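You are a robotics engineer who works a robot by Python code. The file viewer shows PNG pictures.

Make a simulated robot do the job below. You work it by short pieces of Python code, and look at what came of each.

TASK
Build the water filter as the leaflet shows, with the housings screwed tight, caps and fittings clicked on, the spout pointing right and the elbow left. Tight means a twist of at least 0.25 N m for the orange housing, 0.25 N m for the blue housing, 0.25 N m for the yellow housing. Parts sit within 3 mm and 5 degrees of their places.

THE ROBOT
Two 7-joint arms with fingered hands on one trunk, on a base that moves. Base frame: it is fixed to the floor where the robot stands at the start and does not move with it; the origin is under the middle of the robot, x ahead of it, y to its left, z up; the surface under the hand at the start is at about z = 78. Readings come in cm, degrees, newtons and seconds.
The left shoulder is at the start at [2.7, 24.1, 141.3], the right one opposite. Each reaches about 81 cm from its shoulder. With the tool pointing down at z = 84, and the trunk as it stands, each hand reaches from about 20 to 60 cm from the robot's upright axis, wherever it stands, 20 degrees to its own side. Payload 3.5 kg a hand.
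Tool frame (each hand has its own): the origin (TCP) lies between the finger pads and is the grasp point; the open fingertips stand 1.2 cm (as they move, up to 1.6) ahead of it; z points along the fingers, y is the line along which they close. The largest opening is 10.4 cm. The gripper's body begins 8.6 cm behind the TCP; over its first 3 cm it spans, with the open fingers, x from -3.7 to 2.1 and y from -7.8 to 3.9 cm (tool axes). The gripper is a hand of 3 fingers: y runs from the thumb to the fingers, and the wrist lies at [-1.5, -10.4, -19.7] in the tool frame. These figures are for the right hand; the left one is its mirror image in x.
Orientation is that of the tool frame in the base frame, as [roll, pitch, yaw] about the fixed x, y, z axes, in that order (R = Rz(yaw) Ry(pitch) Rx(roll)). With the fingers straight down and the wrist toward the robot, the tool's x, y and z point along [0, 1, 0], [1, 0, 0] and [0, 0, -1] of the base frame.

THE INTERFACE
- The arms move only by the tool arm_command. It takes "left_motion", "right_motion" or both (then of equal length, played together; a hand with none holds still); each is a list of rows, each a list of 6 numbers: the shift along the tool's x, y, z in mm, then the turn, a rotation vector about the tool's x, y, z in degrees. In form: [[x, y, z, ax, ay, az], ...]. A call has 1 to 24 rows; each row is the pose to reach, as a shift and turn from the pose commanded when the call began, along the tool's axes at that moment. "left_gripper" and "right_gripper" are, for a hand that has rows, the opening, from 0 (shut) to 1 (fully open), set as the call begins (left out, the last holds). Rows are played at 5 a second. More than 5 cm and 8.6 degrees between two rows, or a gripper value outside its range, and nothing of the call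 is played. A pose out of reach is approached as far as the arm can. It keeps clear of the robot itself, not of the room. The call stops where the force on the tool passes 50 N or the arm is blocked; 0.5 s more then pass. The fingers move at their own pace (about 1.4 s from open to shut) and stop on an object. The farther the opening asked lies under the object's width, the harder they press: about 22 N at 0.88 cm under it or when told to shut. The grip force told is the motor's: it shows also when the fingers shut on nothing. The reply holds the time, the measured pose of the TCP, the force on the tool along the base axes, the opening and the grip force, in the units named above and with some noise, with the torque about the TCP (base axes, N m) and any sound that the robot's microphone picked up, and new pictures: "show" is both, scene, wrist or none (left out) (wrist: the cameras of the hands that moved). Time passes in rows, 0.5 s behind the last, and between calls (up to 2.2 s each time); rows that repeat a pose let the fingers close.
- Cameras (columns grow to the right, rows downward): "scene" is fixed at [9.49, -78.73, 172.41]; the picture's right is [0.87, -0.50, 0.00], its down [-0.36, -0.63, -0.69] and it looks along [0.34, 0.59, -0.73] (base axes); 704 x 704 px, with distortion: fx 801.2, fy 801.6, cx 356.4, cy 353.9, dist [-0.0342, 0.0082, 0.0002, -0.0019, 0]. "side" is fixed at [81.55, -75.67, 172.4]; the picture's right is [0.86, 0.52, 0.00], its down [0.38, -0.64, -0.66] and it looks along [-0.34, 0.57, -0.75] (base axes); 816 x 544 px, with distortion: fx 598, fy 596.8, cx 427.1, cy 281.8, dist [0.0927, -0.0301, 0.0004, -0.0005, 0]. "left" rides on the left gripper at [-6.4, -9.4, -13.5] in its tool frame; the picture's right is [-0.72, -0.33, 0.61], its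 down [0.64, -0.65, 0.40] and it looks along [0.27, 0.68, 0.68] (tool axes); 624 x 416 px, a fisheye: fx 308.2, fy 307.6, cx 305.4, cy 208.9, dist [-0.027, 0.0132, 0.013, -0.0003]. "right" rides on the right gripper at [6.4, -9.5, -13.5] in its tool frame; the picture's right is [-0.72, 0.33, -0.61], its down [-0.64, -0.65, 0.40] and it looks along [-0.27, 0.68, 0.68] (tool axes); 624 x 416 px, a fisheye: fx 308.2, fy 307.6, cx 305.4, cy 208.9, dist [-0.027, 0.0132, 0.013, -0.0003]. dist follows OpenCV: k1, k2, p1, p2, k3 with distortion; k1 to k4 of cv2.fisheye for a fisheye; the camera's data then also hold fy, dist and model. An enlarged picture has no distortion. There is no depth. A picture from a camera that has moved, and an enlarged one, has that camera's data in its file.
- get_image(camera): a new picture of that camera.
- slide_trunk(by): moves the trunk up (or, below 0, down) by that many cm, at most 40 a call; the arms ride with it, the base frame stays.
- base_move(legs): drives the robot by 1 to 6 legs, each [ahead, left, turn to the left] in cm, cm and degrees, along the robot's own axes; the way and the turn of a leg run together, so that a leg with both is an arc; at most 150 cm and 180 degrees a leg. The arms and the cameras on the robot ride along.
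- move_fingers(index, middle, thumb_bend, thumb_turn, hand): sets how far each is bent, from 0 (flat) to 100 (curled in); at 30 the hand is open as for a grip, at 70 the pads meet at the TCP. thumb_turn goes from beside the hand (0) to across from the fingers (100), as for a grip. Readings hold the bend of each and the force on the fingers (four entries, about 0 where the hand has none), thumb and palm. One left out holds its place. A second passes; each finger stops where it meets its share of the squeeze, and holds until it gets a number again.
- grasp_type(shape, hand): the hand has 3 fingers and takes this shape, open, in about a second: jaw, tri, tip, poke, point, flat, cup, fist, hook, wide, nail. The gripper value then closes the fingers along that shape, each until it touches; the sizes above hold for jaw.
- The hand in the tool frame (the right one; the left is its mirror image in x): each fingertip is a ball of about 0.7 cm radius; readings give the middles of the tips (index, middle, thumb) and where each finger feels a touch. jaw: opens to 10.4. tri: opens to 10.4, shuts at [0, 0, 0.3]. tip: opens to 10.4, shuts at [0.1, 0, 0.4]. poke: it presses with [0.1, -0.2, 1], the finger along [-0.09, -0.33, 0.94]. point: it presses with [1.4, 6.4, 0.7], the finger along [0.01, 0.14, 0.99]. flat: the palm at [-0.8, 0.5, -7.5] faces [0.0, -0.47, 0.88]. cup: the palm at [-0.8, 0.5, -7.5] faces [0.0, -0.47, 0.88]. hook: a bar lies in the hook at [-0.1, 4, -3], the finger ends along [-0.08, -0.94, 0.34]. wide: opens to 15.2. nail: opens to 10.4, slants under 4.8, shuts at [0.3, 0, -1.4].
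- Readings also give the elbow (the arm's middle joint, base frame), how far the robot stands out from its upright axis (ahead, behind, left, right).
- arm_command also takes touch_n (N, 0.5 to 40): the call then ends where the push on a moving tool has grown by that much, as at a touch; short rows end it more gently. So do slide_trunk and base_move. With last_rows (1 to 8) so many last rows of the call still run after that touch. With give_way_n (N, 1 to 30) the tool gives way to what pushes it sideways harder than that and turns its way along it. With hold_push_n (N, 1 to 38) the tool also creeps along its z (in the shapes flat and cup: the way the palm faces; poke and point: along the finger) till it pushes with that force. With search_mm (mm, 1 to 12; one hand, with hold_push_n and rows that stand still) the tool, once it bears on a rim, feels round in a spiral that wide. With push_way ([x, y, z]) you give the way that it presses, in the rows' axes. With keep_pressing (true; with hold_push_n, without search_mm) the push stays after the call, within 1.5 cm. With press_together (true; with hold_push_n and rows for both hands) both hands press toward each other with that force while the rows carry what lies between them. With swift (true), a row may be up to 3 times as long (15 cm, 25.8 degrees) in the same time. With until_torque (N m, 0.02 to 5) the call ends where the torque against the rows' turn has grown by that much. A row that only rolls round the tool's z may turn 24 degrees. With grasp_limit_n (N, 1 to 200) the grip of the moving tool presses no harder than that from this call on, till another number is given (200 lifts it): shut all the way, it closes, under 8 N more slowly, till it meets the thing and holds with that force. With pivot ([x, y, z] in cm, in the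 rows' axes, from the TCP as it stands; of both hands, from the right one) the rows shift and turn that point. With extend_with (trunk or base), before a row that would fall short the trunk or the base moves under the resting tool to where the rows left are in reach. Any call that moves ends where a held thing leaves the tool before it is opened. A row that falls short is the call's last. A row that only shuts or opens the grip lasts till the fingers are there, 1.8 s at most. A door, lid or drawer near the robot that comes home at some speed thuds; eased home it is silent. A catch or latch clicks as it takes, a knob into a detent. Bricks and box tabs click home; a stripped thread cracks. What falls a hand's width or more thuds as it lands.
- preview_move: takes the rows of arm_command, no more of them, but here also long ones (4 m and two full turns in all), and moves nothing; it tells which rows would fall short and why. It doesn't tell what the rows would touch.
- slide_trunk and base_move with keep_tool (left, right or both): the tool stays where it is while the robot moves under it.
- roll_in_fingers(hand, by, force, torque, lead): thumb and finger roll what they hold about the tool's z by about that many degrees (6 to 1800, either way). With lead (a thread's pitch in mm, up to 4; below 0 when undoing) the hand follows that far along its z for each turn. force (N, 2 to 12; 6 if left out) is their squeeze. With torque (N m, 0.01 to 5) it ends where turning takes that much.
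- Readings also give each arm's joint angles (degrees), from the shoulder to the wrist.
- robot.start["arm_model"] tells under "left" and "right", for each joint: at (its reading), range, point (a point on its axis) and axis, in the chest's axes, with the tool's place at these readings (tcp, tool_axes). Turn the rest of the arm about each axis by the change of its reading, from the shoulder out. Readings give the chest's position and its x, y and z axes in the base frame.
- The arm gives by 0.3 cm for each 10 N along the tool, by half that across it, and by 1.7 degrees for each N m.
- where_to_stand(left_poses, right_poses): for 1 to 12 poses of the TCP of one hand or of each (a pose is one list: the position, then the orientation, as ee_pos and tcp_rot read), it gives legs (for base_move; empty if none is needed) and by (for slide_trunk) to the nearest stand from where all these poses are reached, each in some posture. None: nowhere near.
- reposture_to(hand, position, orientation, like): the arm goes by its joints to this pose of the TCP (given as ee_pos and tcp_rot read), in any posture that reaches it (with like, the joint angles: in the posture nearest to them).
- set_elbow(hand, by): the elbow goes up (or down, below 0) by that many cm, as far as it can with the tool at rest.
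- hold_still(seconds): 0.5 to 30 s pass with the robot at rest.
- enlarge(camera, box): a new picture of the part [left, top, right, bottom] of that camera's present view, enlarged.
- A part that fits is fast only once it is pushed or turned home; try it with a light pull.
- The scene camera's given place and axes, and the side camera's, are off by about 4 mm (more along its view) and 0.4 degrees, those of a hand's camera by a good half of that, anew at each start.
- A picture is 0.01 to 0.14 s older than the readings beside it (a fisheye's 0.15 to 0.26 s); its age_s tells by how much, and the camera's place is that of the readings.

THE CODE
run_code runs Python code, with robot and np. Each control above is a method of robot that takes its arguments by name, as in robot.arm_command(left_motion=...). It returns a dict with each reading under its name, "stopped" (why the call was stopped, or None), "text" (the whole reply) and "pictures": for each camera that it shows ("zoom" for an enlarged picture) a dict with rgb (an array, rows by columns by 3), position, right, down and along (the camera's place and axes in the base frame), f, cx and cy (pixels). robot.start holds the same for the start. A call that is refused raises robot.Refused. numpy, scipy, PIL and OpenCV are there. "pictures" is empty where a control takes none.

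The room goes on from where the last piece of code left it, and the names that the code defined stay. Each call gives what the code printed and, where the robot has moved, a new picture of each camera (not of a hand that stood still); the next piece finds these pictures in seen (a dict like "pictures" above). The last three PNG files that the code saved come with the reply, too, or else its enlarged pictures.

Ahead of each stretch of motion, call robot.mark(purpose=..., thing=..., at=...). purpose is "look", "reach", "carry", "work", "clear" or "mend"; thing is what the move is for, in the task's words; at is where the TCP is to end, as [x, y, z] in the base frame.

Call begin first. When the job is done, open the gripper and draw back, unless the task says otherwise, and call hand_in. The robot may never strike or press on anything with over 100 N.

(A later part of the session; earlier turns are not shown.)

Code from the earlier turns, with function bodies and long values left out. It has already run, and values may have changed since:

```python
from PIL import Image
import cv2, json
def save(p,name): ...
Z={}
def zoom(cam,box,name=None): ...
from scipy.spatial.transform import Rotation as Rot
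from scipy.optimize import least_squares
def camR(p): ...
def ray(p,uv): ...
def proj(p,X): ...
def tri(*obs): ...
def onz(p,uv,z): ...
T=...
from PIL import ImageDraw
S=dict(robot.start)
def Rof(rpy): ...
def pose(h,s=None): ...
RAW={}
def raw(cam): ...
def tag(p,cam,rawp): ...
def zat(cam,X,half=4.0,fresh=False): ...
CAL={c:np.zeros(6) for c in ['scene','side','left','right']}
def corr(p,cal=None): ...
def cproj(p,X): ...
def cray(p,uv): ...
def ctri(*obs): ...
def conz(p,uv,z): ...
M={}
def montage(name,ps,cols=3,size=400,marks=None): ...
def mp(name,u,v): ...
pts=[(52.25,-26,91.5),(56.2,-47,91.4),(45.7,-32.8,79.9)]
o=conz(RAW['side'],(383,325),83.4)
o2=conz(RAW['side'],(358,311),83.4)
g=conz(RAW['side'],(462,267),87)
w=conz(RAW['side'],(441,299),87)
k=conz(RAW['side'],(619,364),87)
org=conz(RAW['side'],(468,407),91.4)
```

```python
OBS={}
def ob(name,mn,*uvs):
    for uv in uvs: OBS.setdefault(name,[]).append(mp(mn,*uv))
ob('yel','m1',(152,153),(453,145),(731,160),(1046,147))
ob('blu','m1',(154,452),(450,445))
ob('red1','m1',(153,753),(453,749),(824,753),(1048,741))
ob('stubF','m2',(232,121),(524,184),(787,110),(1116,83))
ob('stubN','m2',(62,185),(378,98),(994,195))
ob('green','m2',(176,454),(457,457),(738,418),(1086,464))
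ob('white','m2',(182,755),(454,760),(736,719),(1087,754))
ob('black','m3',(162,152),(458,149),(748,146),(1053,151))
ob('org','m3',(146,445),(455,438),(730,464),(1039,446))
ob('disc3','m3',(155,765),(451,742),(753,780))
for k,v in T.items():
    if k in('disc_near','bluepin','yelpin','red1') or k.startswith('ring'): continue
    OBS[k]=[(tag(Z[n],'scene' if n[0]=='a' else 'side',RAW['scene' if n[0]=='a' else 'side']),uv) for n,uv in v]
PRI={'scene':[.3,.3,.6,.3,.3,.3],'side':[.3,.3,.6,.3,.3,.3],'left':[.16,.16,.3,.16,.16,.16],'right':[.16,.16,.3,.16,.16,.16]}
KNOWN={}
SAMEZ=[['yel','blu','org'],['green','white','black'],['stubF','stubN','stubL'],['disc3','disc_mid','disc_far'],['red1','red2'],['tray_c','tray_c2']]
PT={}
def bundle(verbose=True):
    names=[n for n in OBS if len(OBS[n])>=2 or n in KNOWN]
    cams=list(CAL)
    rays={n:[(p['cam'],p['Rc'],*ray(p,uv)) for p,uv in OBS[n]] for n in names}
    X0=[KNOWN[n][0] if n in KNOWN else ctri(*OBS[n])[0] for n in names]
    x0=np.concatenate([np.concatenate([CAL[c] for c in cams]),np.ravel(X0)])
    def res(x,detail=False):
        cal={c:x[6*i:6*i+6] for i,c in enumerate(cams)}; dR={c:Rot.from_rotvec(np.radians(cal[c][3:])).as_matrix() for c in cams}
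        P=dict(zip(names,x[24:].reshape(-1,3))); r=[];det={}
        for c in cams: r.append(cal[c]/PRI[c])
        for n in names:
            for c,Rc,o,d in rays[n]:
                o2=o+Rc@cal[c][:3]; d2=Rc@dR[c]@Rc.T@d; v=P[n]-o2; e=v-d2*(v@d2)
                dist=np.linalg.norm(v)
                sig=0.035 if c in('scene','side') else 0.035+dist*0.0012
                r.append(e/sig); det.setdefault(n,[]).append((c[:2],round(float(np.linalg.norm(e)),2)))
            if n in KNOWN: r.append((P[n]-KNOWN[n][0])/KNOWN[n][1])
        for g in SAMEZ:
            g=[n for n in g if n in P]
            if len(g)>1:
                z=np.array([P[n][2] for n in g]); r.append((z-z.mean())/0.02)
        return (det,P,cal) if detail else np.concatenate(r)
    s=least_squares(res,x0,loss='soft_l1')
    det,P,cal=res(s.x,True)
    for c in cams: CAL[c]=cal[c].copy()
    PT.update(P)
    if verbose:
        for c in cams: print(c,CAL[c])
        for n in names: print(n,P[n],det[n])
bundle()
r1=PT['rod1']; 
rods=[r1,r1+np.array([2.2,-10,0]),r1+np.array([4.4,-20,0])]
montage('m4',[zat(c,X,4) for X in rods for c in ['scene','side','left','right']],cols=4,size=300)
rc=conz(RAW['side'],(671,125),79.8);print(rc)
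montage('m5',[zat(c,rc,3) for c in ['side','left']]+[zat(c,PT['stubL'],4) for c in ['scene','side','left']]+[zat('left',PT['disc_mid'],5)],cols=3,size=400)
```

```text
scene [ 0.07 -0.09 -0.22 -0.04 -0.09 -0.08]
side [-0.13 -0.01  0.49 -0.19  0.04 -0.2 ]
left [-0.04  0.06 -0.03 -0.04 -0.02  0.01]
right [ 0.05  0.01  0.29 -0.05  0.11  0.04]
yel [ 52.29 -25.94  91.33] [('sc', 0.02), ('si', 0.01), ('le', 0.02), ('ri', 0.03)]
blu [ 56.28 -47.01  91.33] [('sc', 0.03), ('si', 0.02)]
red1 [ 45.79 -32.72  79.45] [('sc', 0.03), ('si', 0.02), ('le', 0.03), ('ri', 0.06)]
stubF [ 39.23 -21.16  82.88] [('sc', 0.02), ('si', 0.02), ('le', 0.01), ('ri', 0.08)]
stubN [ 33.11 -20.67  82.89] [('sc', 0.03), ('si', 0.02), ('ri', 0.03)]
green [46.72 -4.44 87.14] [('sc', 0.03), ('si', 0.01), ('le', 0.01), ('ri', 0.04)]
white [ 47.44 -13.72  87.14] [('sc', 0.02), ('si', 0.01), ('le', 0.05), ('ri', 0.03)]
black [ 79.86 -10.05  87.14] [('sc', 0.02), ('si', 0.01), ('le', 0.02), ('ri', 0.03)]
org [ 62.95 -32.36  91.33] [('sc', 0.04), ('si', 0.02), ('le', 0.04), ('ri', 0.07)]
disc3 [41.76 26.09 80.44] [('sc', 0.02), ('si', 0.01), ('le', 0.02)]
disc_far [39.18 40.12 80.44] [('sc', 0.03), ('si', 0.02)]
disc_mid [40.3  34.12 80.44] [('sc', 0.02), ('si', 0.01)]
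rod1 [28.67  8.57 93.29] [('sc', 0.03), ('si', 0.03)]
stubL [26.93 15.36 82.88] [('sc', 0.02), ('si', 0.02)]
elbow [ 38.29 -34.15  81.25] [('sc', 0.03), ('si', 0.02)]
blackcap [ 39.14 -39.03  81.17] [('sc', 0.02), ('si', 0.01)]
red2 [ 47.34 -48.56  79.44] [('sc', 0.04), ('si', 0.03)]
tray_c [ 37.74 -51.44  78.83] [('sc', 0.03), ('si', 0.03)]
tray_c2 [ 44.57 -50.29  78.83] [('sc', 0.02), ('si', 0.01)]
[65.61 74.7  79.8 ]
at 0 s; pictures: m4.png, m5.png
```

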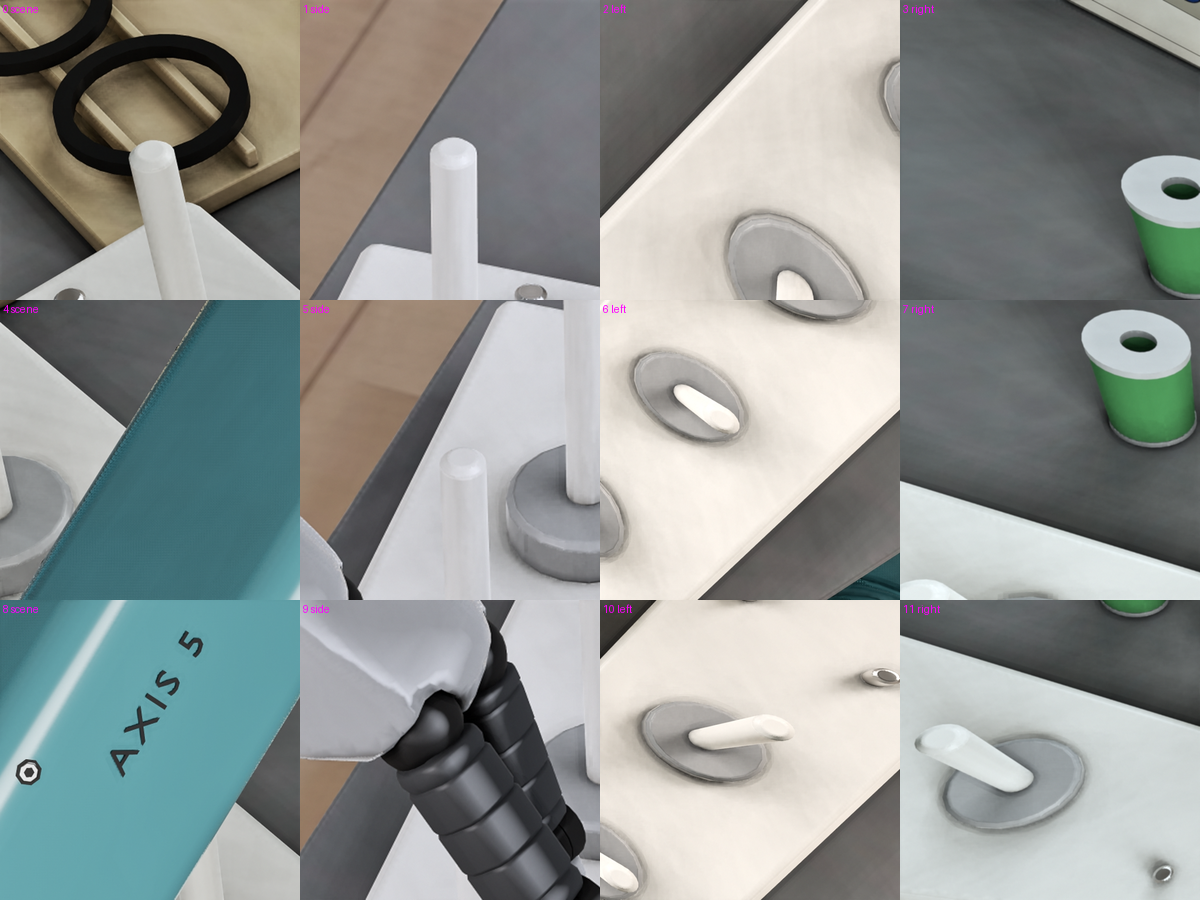

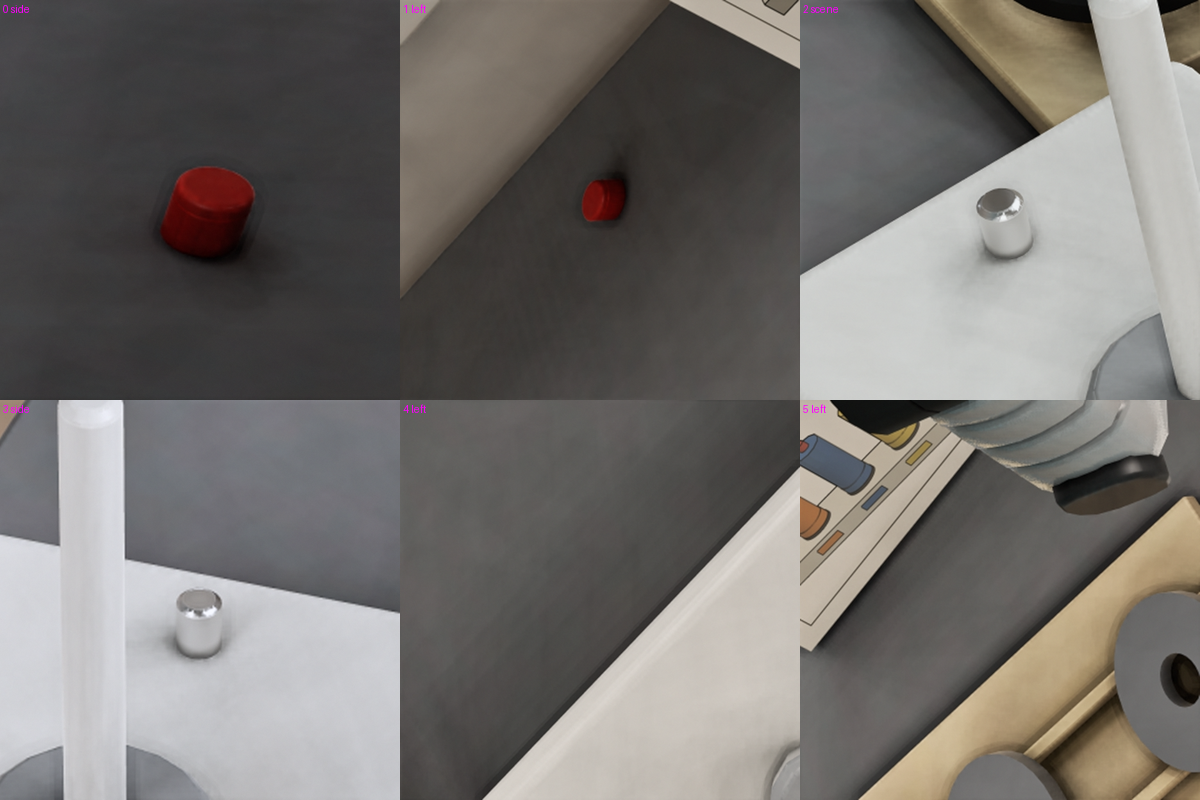

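```python
OBS['rod1']=[];OBS['stubL']=[]
ob('rod1','m4',(152,151),(453,148))
ob('rod2','m4',(463,459),(726,423))
ob('rod3','m4',(777,727),(936,738))
ob('stubL','m5',(1000,201),(199,599))
ob('red3','m5',(215,188),(593,201))
SAMEZ+= [['rod1','rod2','rod3']]; SAMEZ[4].append('red3')
bundle()
def circ(c,r,n=48,z=None):
    a=np.linspace(0,2*np.pi,n,endpoint=False); c=np.array(c,float)
    if z is not None: c=np.array([c[0],c[1],z])
    return c+r*np.stack([np.cos(a),np.sin(a),0*a],1)
for k in ['ring_far','ring_mid','ring_near']:
    v=T[k]; PT[k]=ctri(*[(Z[n],uv) for n,uv in v])[0]; print(k,PT[k])
ps=[zat(c,PT[k],4) for c in ['scene','side'] for k in ['ring_far','ring_mid','ring_near']]
montage('m6',ps,cols=3,size=450,marks=[circ(PT[k],r) for k in ['ring_far','ring_mid','ring_near'] for r in (2.3,2.8)])
b1=np.array([*PT['rod1'][:2],82.8]);b3=np.array([*PT['rod3'][:2],82.8])
ps=[zat('scene',b1,4),zat('side',b1,4),zat('scene',b3,4),zat('side',PT['disc3'],3.5),zat('side',PT['green'],3.5),zat('side',PT['yel'],4)]
montage('m7',ps,cols=3,size=450,marks=[circ(b1,2.2),circ(b1,2.2,z=81.9),circ(b3,2.2),circ(b3,2.2,z=81.9),circ(PT['disc3'],2.0),circ(PT['disc3'],.65),circ(PT['green'],1.8),circ(PT['green'],.65),circ(PT['yel'],2.8,z=90.4)])
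```

```text
scene [ 0.08 -0.1  -0.21 -0.05 -0.1  -0.09]
side [-0.14 -0.05  0.49 -0.22  0.04 -0.21]
left [-0.04  0.07  0.02 -0.01  0.02  0.  ]
right [ 0.07  0.03  0.33 -0.02  0.09  0.03]
yel [ 52.29 -25.95  91.35] [('sc', 0.02), ('si', 0.01), ('le', 0.02), ('ri', 0.04)]
blu [ 56.28 -47.01  91.35] [('sc', 0.03), ('si', 0.02)]
red1 [ 45.79 -32.73  79.47] [('sc', 0.02), ('si', 0.02), ('le', 0.02), ('ri', 0.06)]
stubF [ 39.24 -21.18  82.92] [('sc', 0.03), ('si', 0.01), ('le', 0.04), ('ri', 0.08)]
stubN [ 33.12 -20.69  82.92] [('sc', 0.03), ('si', 0.02), ('ri', 0.03)]
green [46.72 -4.45 87.16] [('sc', 0.02), ('si', 0.01), ('le', 0.02), ('ri', 0.02)]
white [ 47.44 -13.73  87.16] [('sc', 0.02), ('si', 0.01), ('le', 0.05), ('ri', 0.02)]
black [ 79.85 -10.06  87.16] [('sc', 0.02), ('si', 0.01), ('le', 0.03), ('ri', 0.03)]
org [ 62.95 -32.37  91.35] [('sc', 0.04), ('si', 0.02), ('le', 0.05), ('ri', 0.07)]
disc3 [41.76 26.06 80.45] [('sc', 0.02), ('si', 0.01), ('le', 0.04)]
disc_far [39.18 40.09 80.46] [('sc', 0.03), ('si', 0.02)]
disc_mid [40.3  34.1  80.45] [('sc', 0.02), ('si', 0.01)]
rod1 [28.68  8.55 93.33] [('sc', 0.02), ('si', 0.02)]
stubL [26.93 15.38 82.92] [('sc', 0.03), ('si', 0.02)]
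elbow [ 38.29 -34.16  81.28] [('sc', 0.03), ('si', 0.02)]
blackcap [ 39.15 -39.04  81.2 ] [('sc', 0.02), ('si', 0.01)]
red2 [ 47.34 -48.57  79.46] [('sc', 0.04), ('si', 0.03)]
tray_c [ 37.75 -51.45  78.86] [('sc', 0.03), ('si', 0.03)]
tray_c2 [ 44.57 -50.3   78.86] [('sc', 0.02), ('si', 0.01)]
rod2 [31.31 -1.61 93.33] [('si', 0.02), ('le', 0.19)]
rod3 [ 33.85 -11.72  93.33] [('le', 0.07), ('ri', 0.05)]
red3 [65.72 75.88 79.47] [('si', 0.01), ('le', 0.04)]
ring_far [29.83 40.28 80.14]
ring_mid [30.57 31.8  80.11]
ring_near [32.68 25.33 80.15]
at 0 s; pictures: m6.png, m7.png
```

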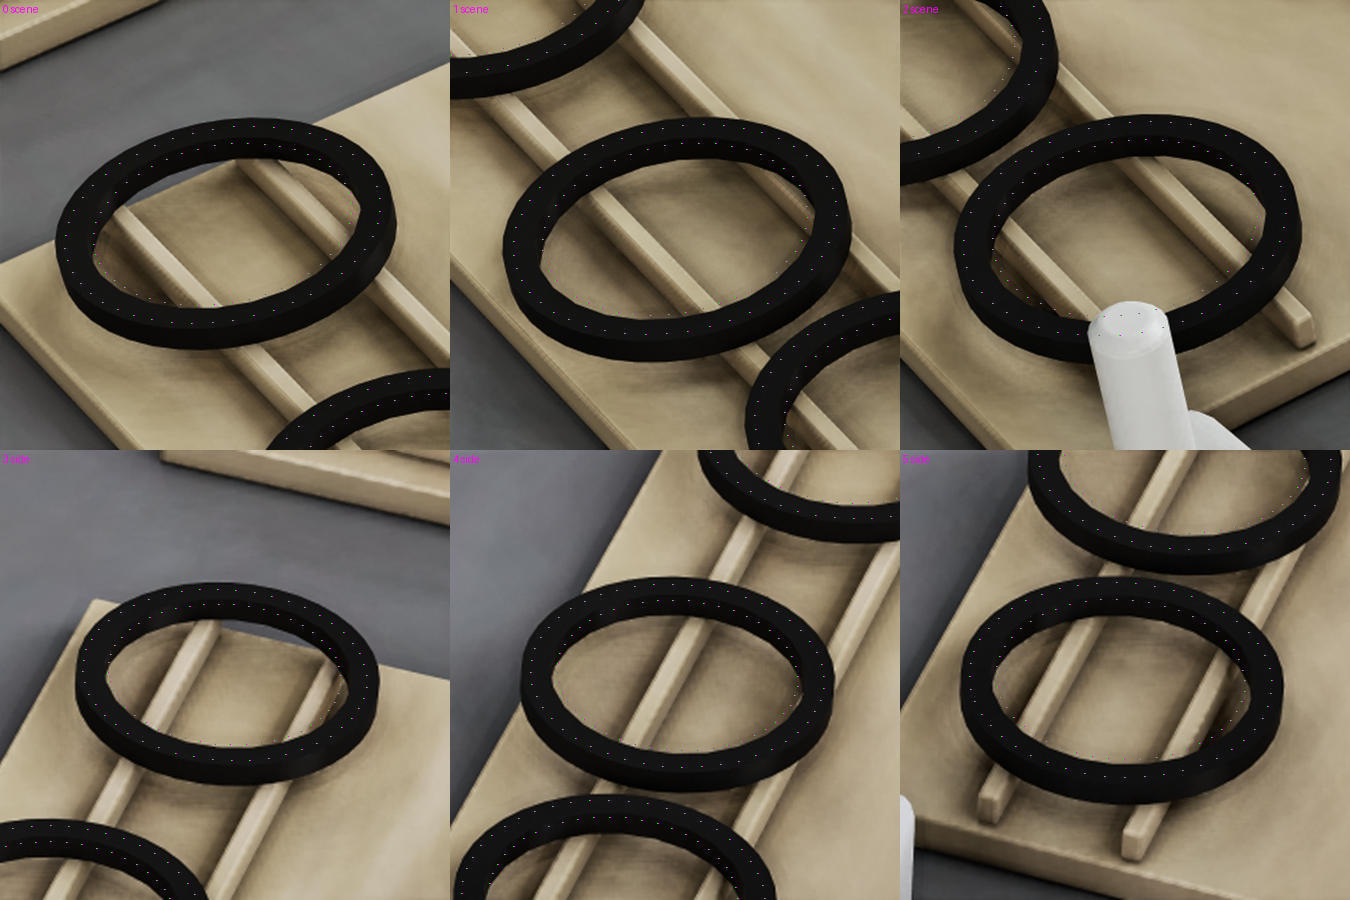

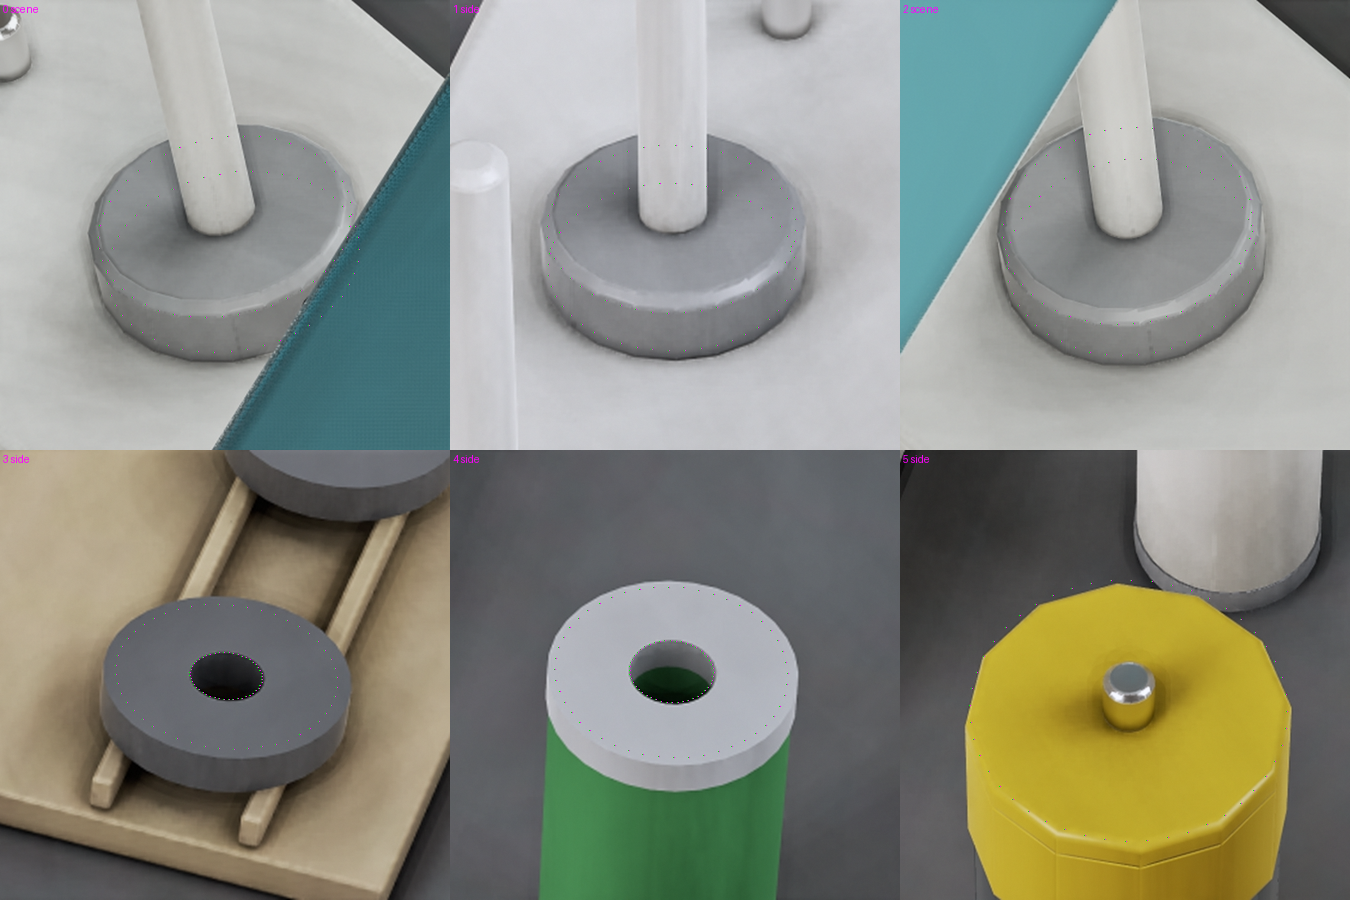

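```python
sc,sd=RAW['scene'],RAW['side']
print('edge',conz(sc,(385,700),78),conz(sc,(300,590),78),conz(sd,(218,470),78),conz(sd,(262,405),78),conz(sd,(440,130),78))
print('wall',conz(sc,(700,420),78),conz(sc,(480,255),78),conz(sd,(630,530),78),conz(sd,(718,10),78))
print('leaf top right',ctri((sc,(454,160)),(sd,(642,226))))
print('leaf top left',ctri((sc,(271,68)),(sd,(650,90))))
print('leaf bot right',ctri((RAW['right'],(99,122)),(sd,(529,306))))
print('leaf bot left',conz(sc,(223,222),78.3))
print('leaf foot',conz(sd,(627,327),78.2),conz(sc,(458,279),78.2))
zoom('scene',[560,200,704,344],'s1');zoom('side',[600,380,780,500],'s2');zoom('right',[270,30,390,150],'s3')
```

```text
edge [ 29.21 -50.99  78.  ] [ 26.9  -33.82  78.  ] [ 30.69 -56.51  78.  ] [ 28.71 -44.02  78.  ] [13.33 44.27 78.  ]
wall [ 91.99 -39.31  78.  ] [85.58  8.82 78.  ] [ 90.66 -31.17  78.  ] [ 58.86 150.11  78.  ]
leaf top right (array([ 74.13,   4.57, 104.32]), [0.07, 0.07])
leaf top left (array([ 62.47,  44.61, 104.44]), [0.04, 0.04])
leaf bot right (array([59.67,  0.14, 78.69]), [0.16, 0.16])
leaf bot left [48.33 40.89 78.3 ]
leaf foot [77.98  5.8  78.2 ] [78.12  5.17 78.2 ]
at 0 s; pictures: s1.png, s2.png, s3.png
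```

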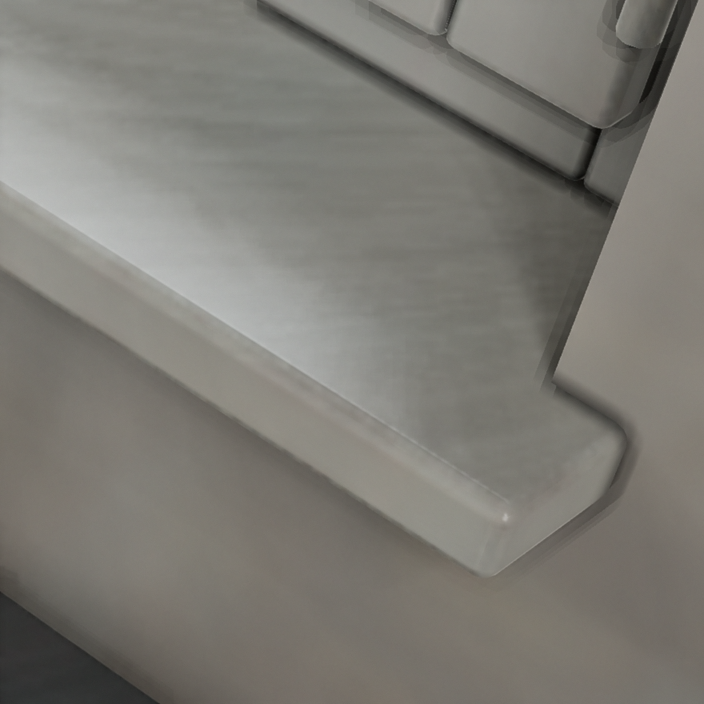

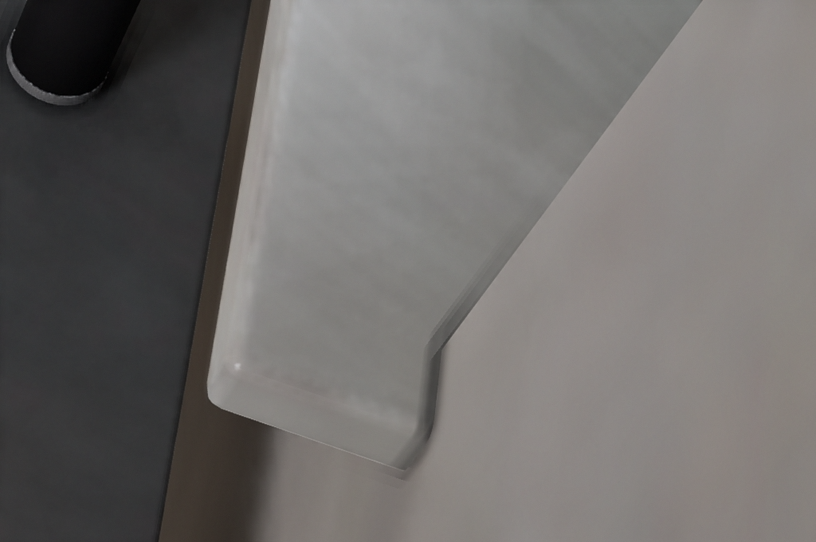

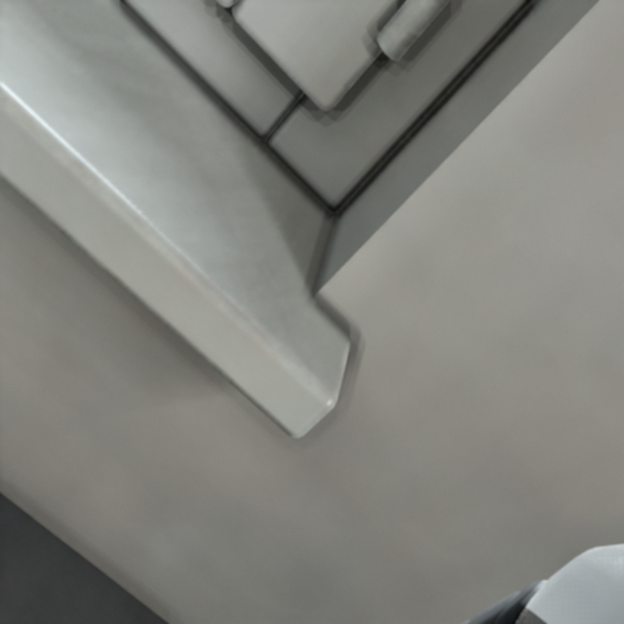

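```python
def zz(n,cam): return tag(Z[n],cam,RAW[cam])
print('sill top corner',ctri((zz('s1','scene'),(505,518)),(zz('s2','side'),(237,367)),(zz('s3','right'),(330,402))))
print('sill bottom corner',ctri((zz('s1','scene'),(488,576)),(zz('s3','right'),(297,437))))
TL=np.array([62.47,44.61,104.44]);TR=np.array([74.13,4.57,104.32]);BR=np.array([59.67,0.14,78.69]);BL=TL+BR-TR
def rect(p,O,U,V,W,H):
    u,v=np.meshgrid(np.linspace(0,1,W),np.linspace(0,1,H))
    X=O+u[...,None]*U+v[...,None]*V
    q=cproj(p,X.reshape(-1,3)).reshape(H,W,2).astype(np.float32)
    return cv2.remap(p['rgb'],q[...,0],q[...,1],cv2.INTER_CUBIC)
U=TR-TL;V=BL-TL
ims=[]
for c in ['left','right']:
    p=zat(c,TL+U*0.82+V*0.85,11)
    ims.append(rect(p,TL+U*0.62+V*0.68,U*0.4,V*0.34,800,500))
Image.fromarray(np.vstack(ims)).save('r1.png')
ims=[]
for c,f in [('side',0.2),('right',0.45)]:
    p=zat(c,TL+U*f+V*0.85,12)
    ims.append(rect(p,TL+V*0.66,U*0.68,V*0.36,1200,480))
Image.fromarray(np.vstack(ims)).save('r2.png')
```

```text
sill top corner (array([ 88.45, -28.79,  94.66]), [0.01, 0.03, 0.02])
sill bottom corner (array([ 88.54, -28.9 ,  92.31]), [0.01, 0.01])
at 0 s; pictures: r1.png, r2.png
```

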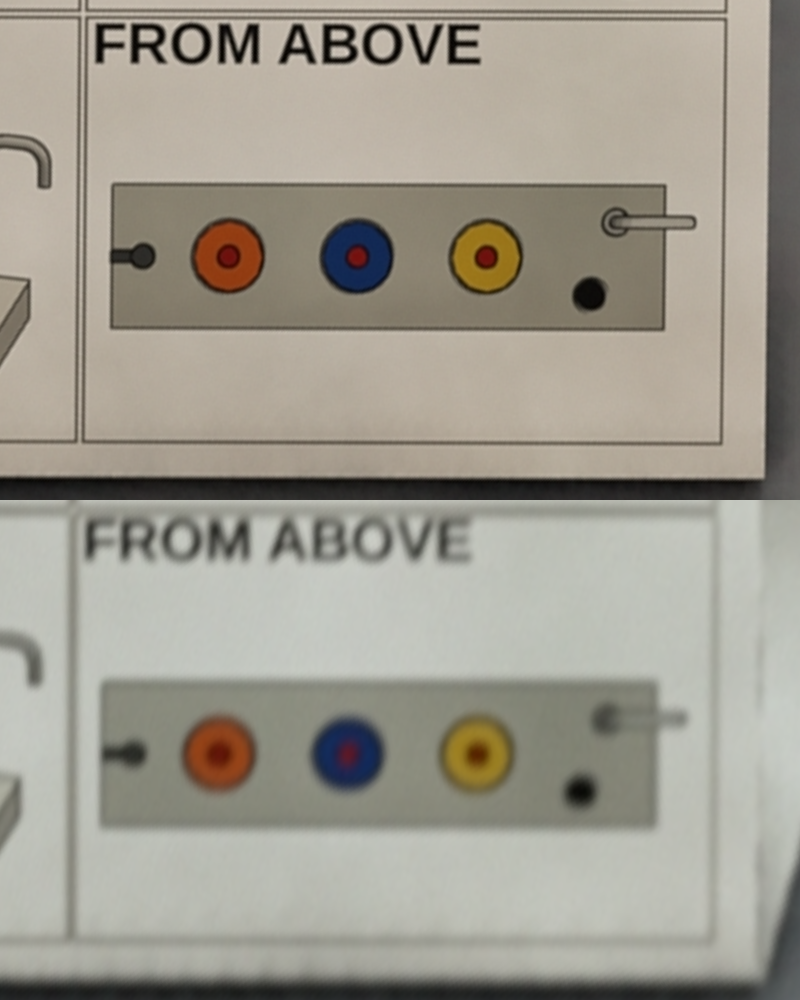

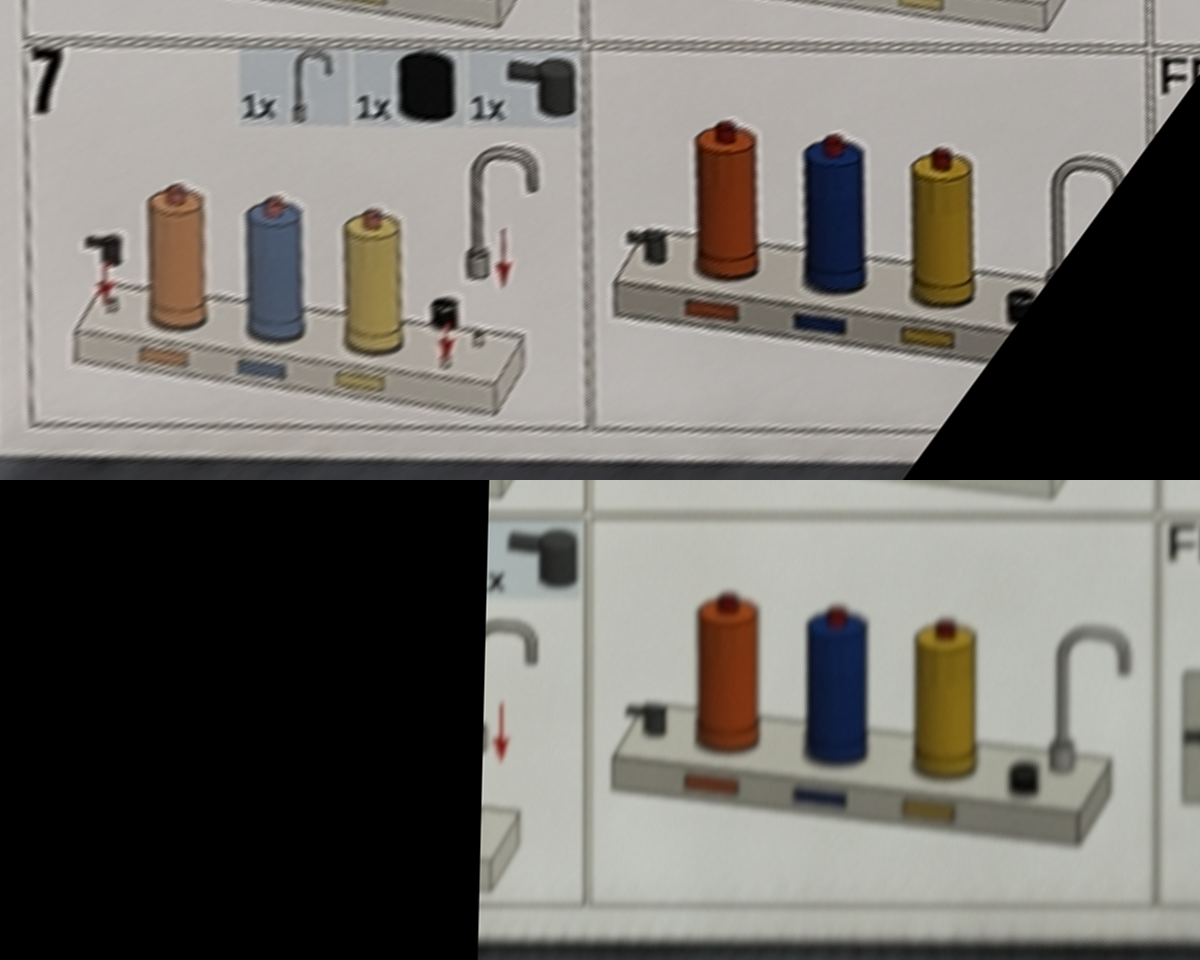

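```python
pR,RR=pose('right');pL,RL=pose('left')
def tips(h,s=None):
    s=s or S; p,R=pose(h,s); return p+np.array(s[h+'_fingertips'])@R.T
ps=[zat('side',pR+RR@[0,-2,-7],13),zat('scene',pR+RR@[0,-2,-6],11),zat('side',pL+RL@[0,0,-4],10),zat('scene',pL+RL@[0,-1,-6],11)]
montage('h1',ps,cols=2,size=600,marks=list(tips('right'))+list(tips('left'))+[pR,pL])
ps=[zat('right',tips('right')[0],3),zat('right',tips('right')[2],3),zat('left',tips('left')[0],3),zat('left',tips('left')[2],3),zat('scene',tips('right')[0],3),zat('side',tips('right')[0],3)]
montage('h2',ps,cols=3,size=400,marks=list(tips('right'))+list(tips('left')))
AM=robot.start['arm_model']
def chest(s=None):
    s=s or S; return np.array(s['chest position']),np.array(s['chest axes']).T
def fk(h,q,ch=None,links=False):
    m=AM[h]; R=np.eye(3);t=np.zeros(3);pts=[];axs=[]
    for i in range(7):
        a=np.array(m['axis'][i]);p=np.array(m['point'][i])
        pts.append(R@p+t);axs.append(R@a)
        Ri=Rot.from_rotvec(a/np.linalg.norm(a)*np.radians(q[i]-m['at'][i])).as_matrix()
        t=t+R@(p-Ri@p);R=R@Ri
    P=R@np.array(m['tcp'])+t;Rt=R@np.array(m['tool_axes']).T
    cp,cR=ch or chest()
    if links: return cp+cR@P,cR@Rt,cp+np.array(pts)@cR.T,np.array(axs)@cR.T
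    return cp+cR@P,cR@Rt
for h in ['left','right']:
    P,R,pts,_=fk(h,S[h+'_joint angles'],links=True);print(P,S[h+'_ee_pos'],R,pts,S[h+'_elbow'])
```

```text
[ 46.41   6.76 120.24] [46.28, 6.7, 120.24] [[-0.  1. -0.]
 [ 1.  0.  0.]
 [ 0. -0. -1.]] [[  2.79  17.31 141.35]
 [  2.79  24.01 141.35]
 [  8.55  24.24 134.38]
 [ 23.89  23.17 119.63]
 [ 29.4   18.02 125.16]
 [ 35.99   8.26 139.98]
 [ 39.3    8.26 135.59]] [23.96, 23.28, 119.55]
[ 42.86 -28.52 107.67] [42.79, -28.5, 107.78] [[ 0.  1. -0.]
 [ 1. -0. -0.]
 [-0. -0. -1.]] [[  2.79 -17.39 141.35]
 [  2.79 -24.09 141.35]
 [  3.7  -28.57 133.54]
 [  8.66 -38.73 115.48]
 [ 17.45 -36.65 117.92]
 [ 32.43 -30.01 127.4 ]
 [ 35.73 -30.01 123.01]] [8.77, -38.93, 115.52]
at 0 s; pictures: h1.png, h2.png
```

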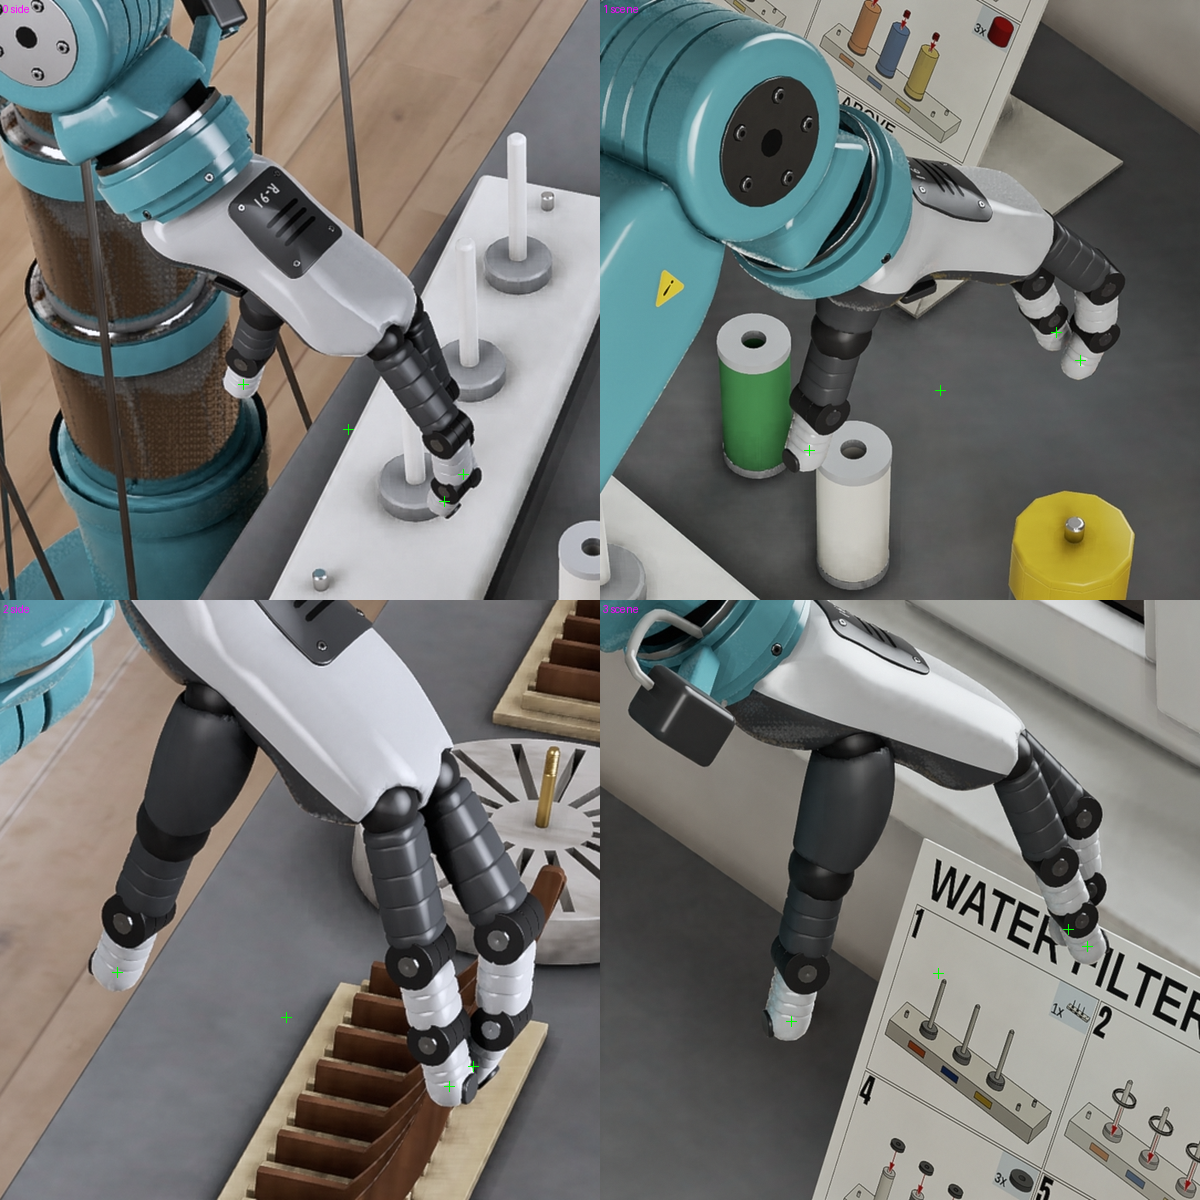

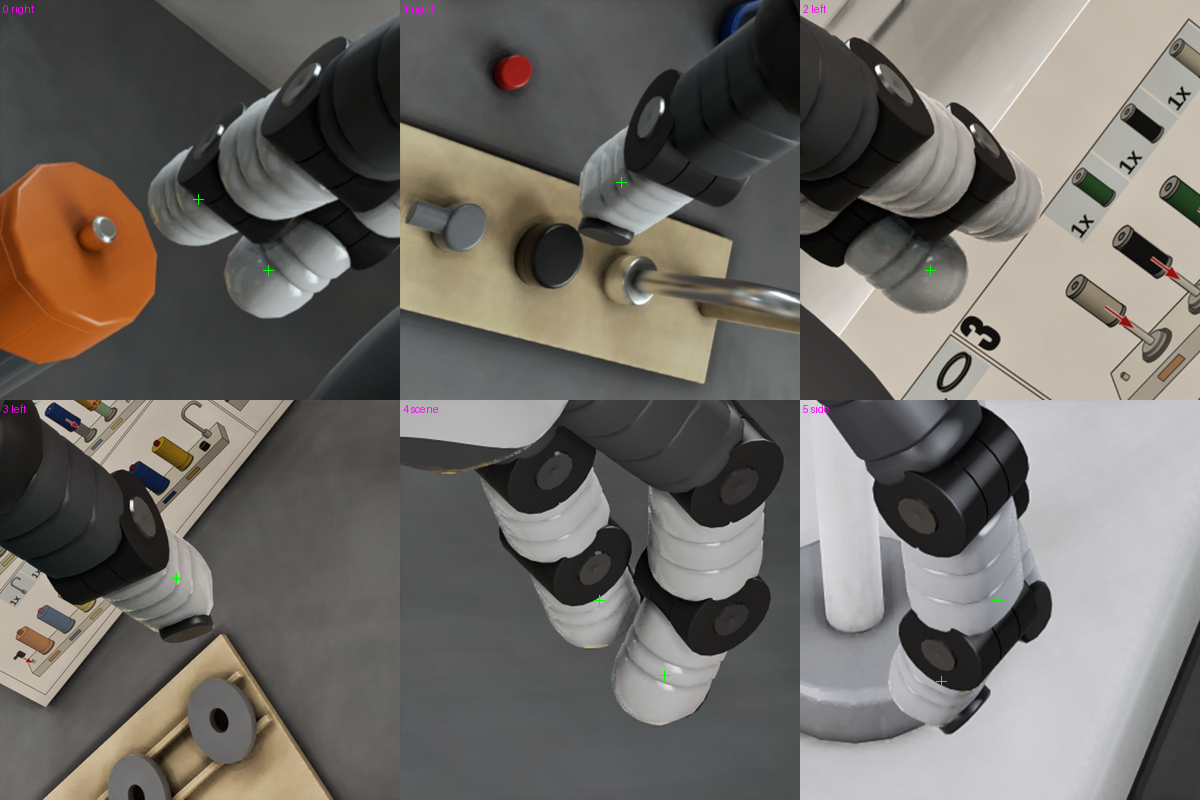

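```python
from scipy.spatial.transform import Slerp
R0=np.array([[0,1,0],[1,0,0],[0,0,-1.]])
def Rz(a): return Rot.from_euler('z',a,degrees=True).as_matrix()
def Rx(a): return Rot.from_euler('x',a,degrees=True).as_matrix()
def Ry(a): return Rot.from_euler('y',a,degrees=True).as_matrix()
def ori(yaw,lean=0,h='left',pitch=0):
    return Rz(yaw)@Ry(-pitch)@Rx(-lean if h=='left' else lean)@R0
def rpy(R): return [float(a) for a in Rot.from_matrix(R).as_euler('xyz',degrees=True)]
def rel(p0,Ra,p,R):
    return [float(x) for x in list(Ra.T@(np.array(p)-p0)*10)+list(Rot.from_matrix(Ra.T@R).as_rotvec(degrees=True))]
def prev(h,wps,show=True):
    p0,Ra=pose(h)
    r=robot.preview_move(**{h+'_motion':[rel(p0,Ra,p,R) for p,R in wps]})
    if show: print(r['text'])
    return r
def up(p,z): return np.array([p[0],p[1],z],float)
for k in ['rod1','rod2','rod3']: print(PT[k])
W=[]
for rg,rd in [('ring_near','rod3'),('ring_mid','rod2')]:
    W+=[(up(PT[rg],88),ori(25,30)),(up(PT[rg],80.2),ori(25,30)),(up(PT[rg],97),ori(30,30)),(up(PT[rd],97),ori(40,30)),(up(PT[rd],82.7),ori(40,30)),(up(PT[rd],97),ori(40,30))]
r=prev('left',W)
print(r.keys())
print(ctri((sc,(124,143)),(sd,(556,60))),conz(sc,(145,214),78.7),conz(sc,(88,238),78.7))
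zoom('scene',[10,100,160,250],'s1');zoom('side',[470,40,620,140],'s2')
```

```text
[28.68  8.55 93.33]
[31.31 -1.61 93.33]
[ 33.85 -11.72  93.33]
left hand would fall short: row 5, 6 (row 5: the arm would meet the robot's body; short by 7.0 cm and 0.0 degrees; another posture of the arm reaches the last pose; with extend_with the robot looks for a place from which the rows are in reach)
left fingertips at the last pose, as now bent (base frame): [[36.3, 1.7, 97.0], [35.5, 2.9, 96.1], [27.0, -5.4, 96.8]]
dict_keys(['stopped', 'text', 'left hand would fall short', 'left fingertips at the last pose, as now bent (base frame)', 'pictures'])
(array([36.64, 57.16, 94.46]), [3.46, 3.46]) [36.08 50.21 78.7 ] [24.33 48.48 78.7 ]
at 0 s; pictures: scene, side, s1.png, s2.png
```

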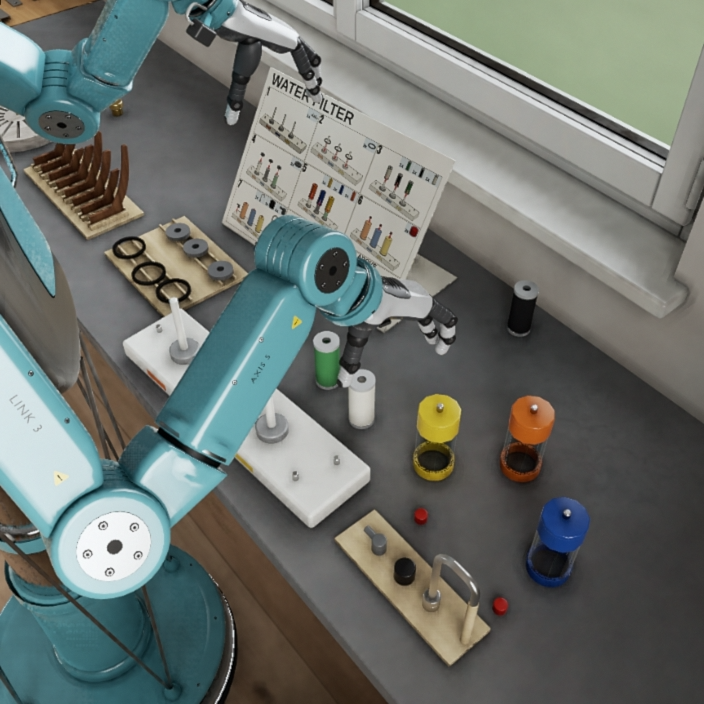

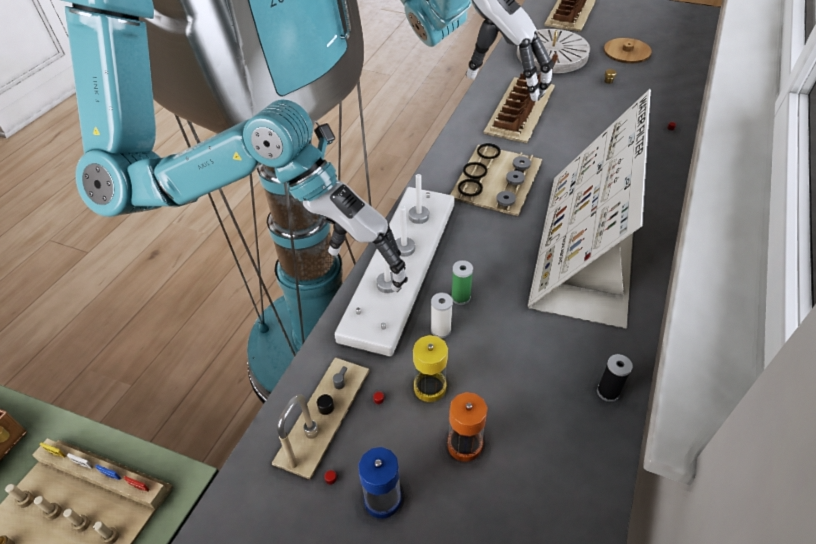

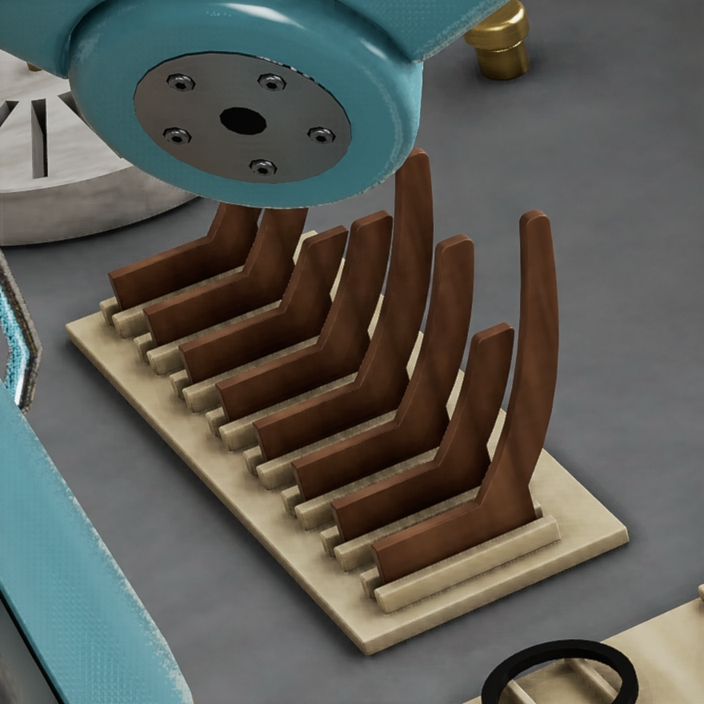

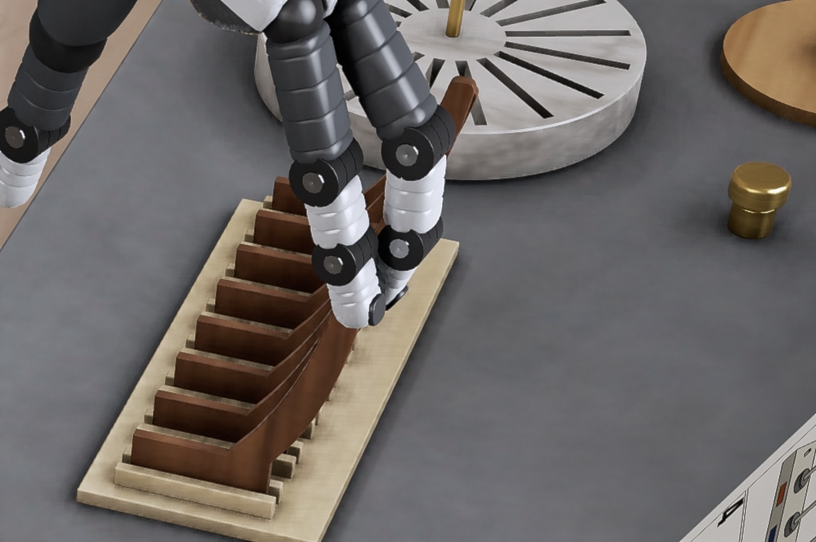

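```python
def P6(p,R): return [float(x) for x in p]+rpy(R)
def wts(left=None,right=None):
    kw={}
    if left: kw['left_poses']=[P6(*w) for w in left]
    if right: kw['right_poses']=[P6(*w) for w in right]
    r=robot.where_to_stand(**kw); print(r['text']); return r
W=[(up(PT[k],80.2),ori(25,30)) for k in ['ring_near','ring_far']]+[(up(PT[k],z),ori(40,30)) for k in ['rod1','rod3'] for z in (82.7,97)]
wts(left=W)
for yaw,lean in [(0,0),(20,0),(-30,30),(-40,60),(-50,80)]:
    print(yaw,lean);wts(right=[(up(PT['black'],84.5),ori(yaw,lean,'right'))])
print('red3')
for yaw,lean in [(0,0),(30,30)]:
    wts(left=[(up(PT['red3'],79.2),ori(yaw,lean,'left'))])
print(conz(zz('s1','scene'),(535,215),90),conz(zz('s1','scene'),(535,215),93))
```

```text
legs: [[-15.0, -7.5, 0.0]]
by: -20.0
0 0
legs: [[7.5, 0.0, 0.0], [0.0, 0.0, 30.0]]
by: -30.0
20 0
legs: [[7.5, 0.0, 0.0], [0.0, 0.0, 30.0]]
by: -30.0
-30 30
legs: [[7.5, 0.0, 0.0], [0.0, 0.0, 15.0]]
by: -30.0
-40 60
legs: []
by: -50.0
-50 80
legs: []
by: -50.0
red3
legs: [[7.5, 30.0, 0.0]]
by: -30.0
legs: [[7.5, 30.0, 0.0]]
by: -30.0
[36.62 57.13 90.  ] [35.64 52.2  93.  ]
at 0 s; pictures: scene, side
```

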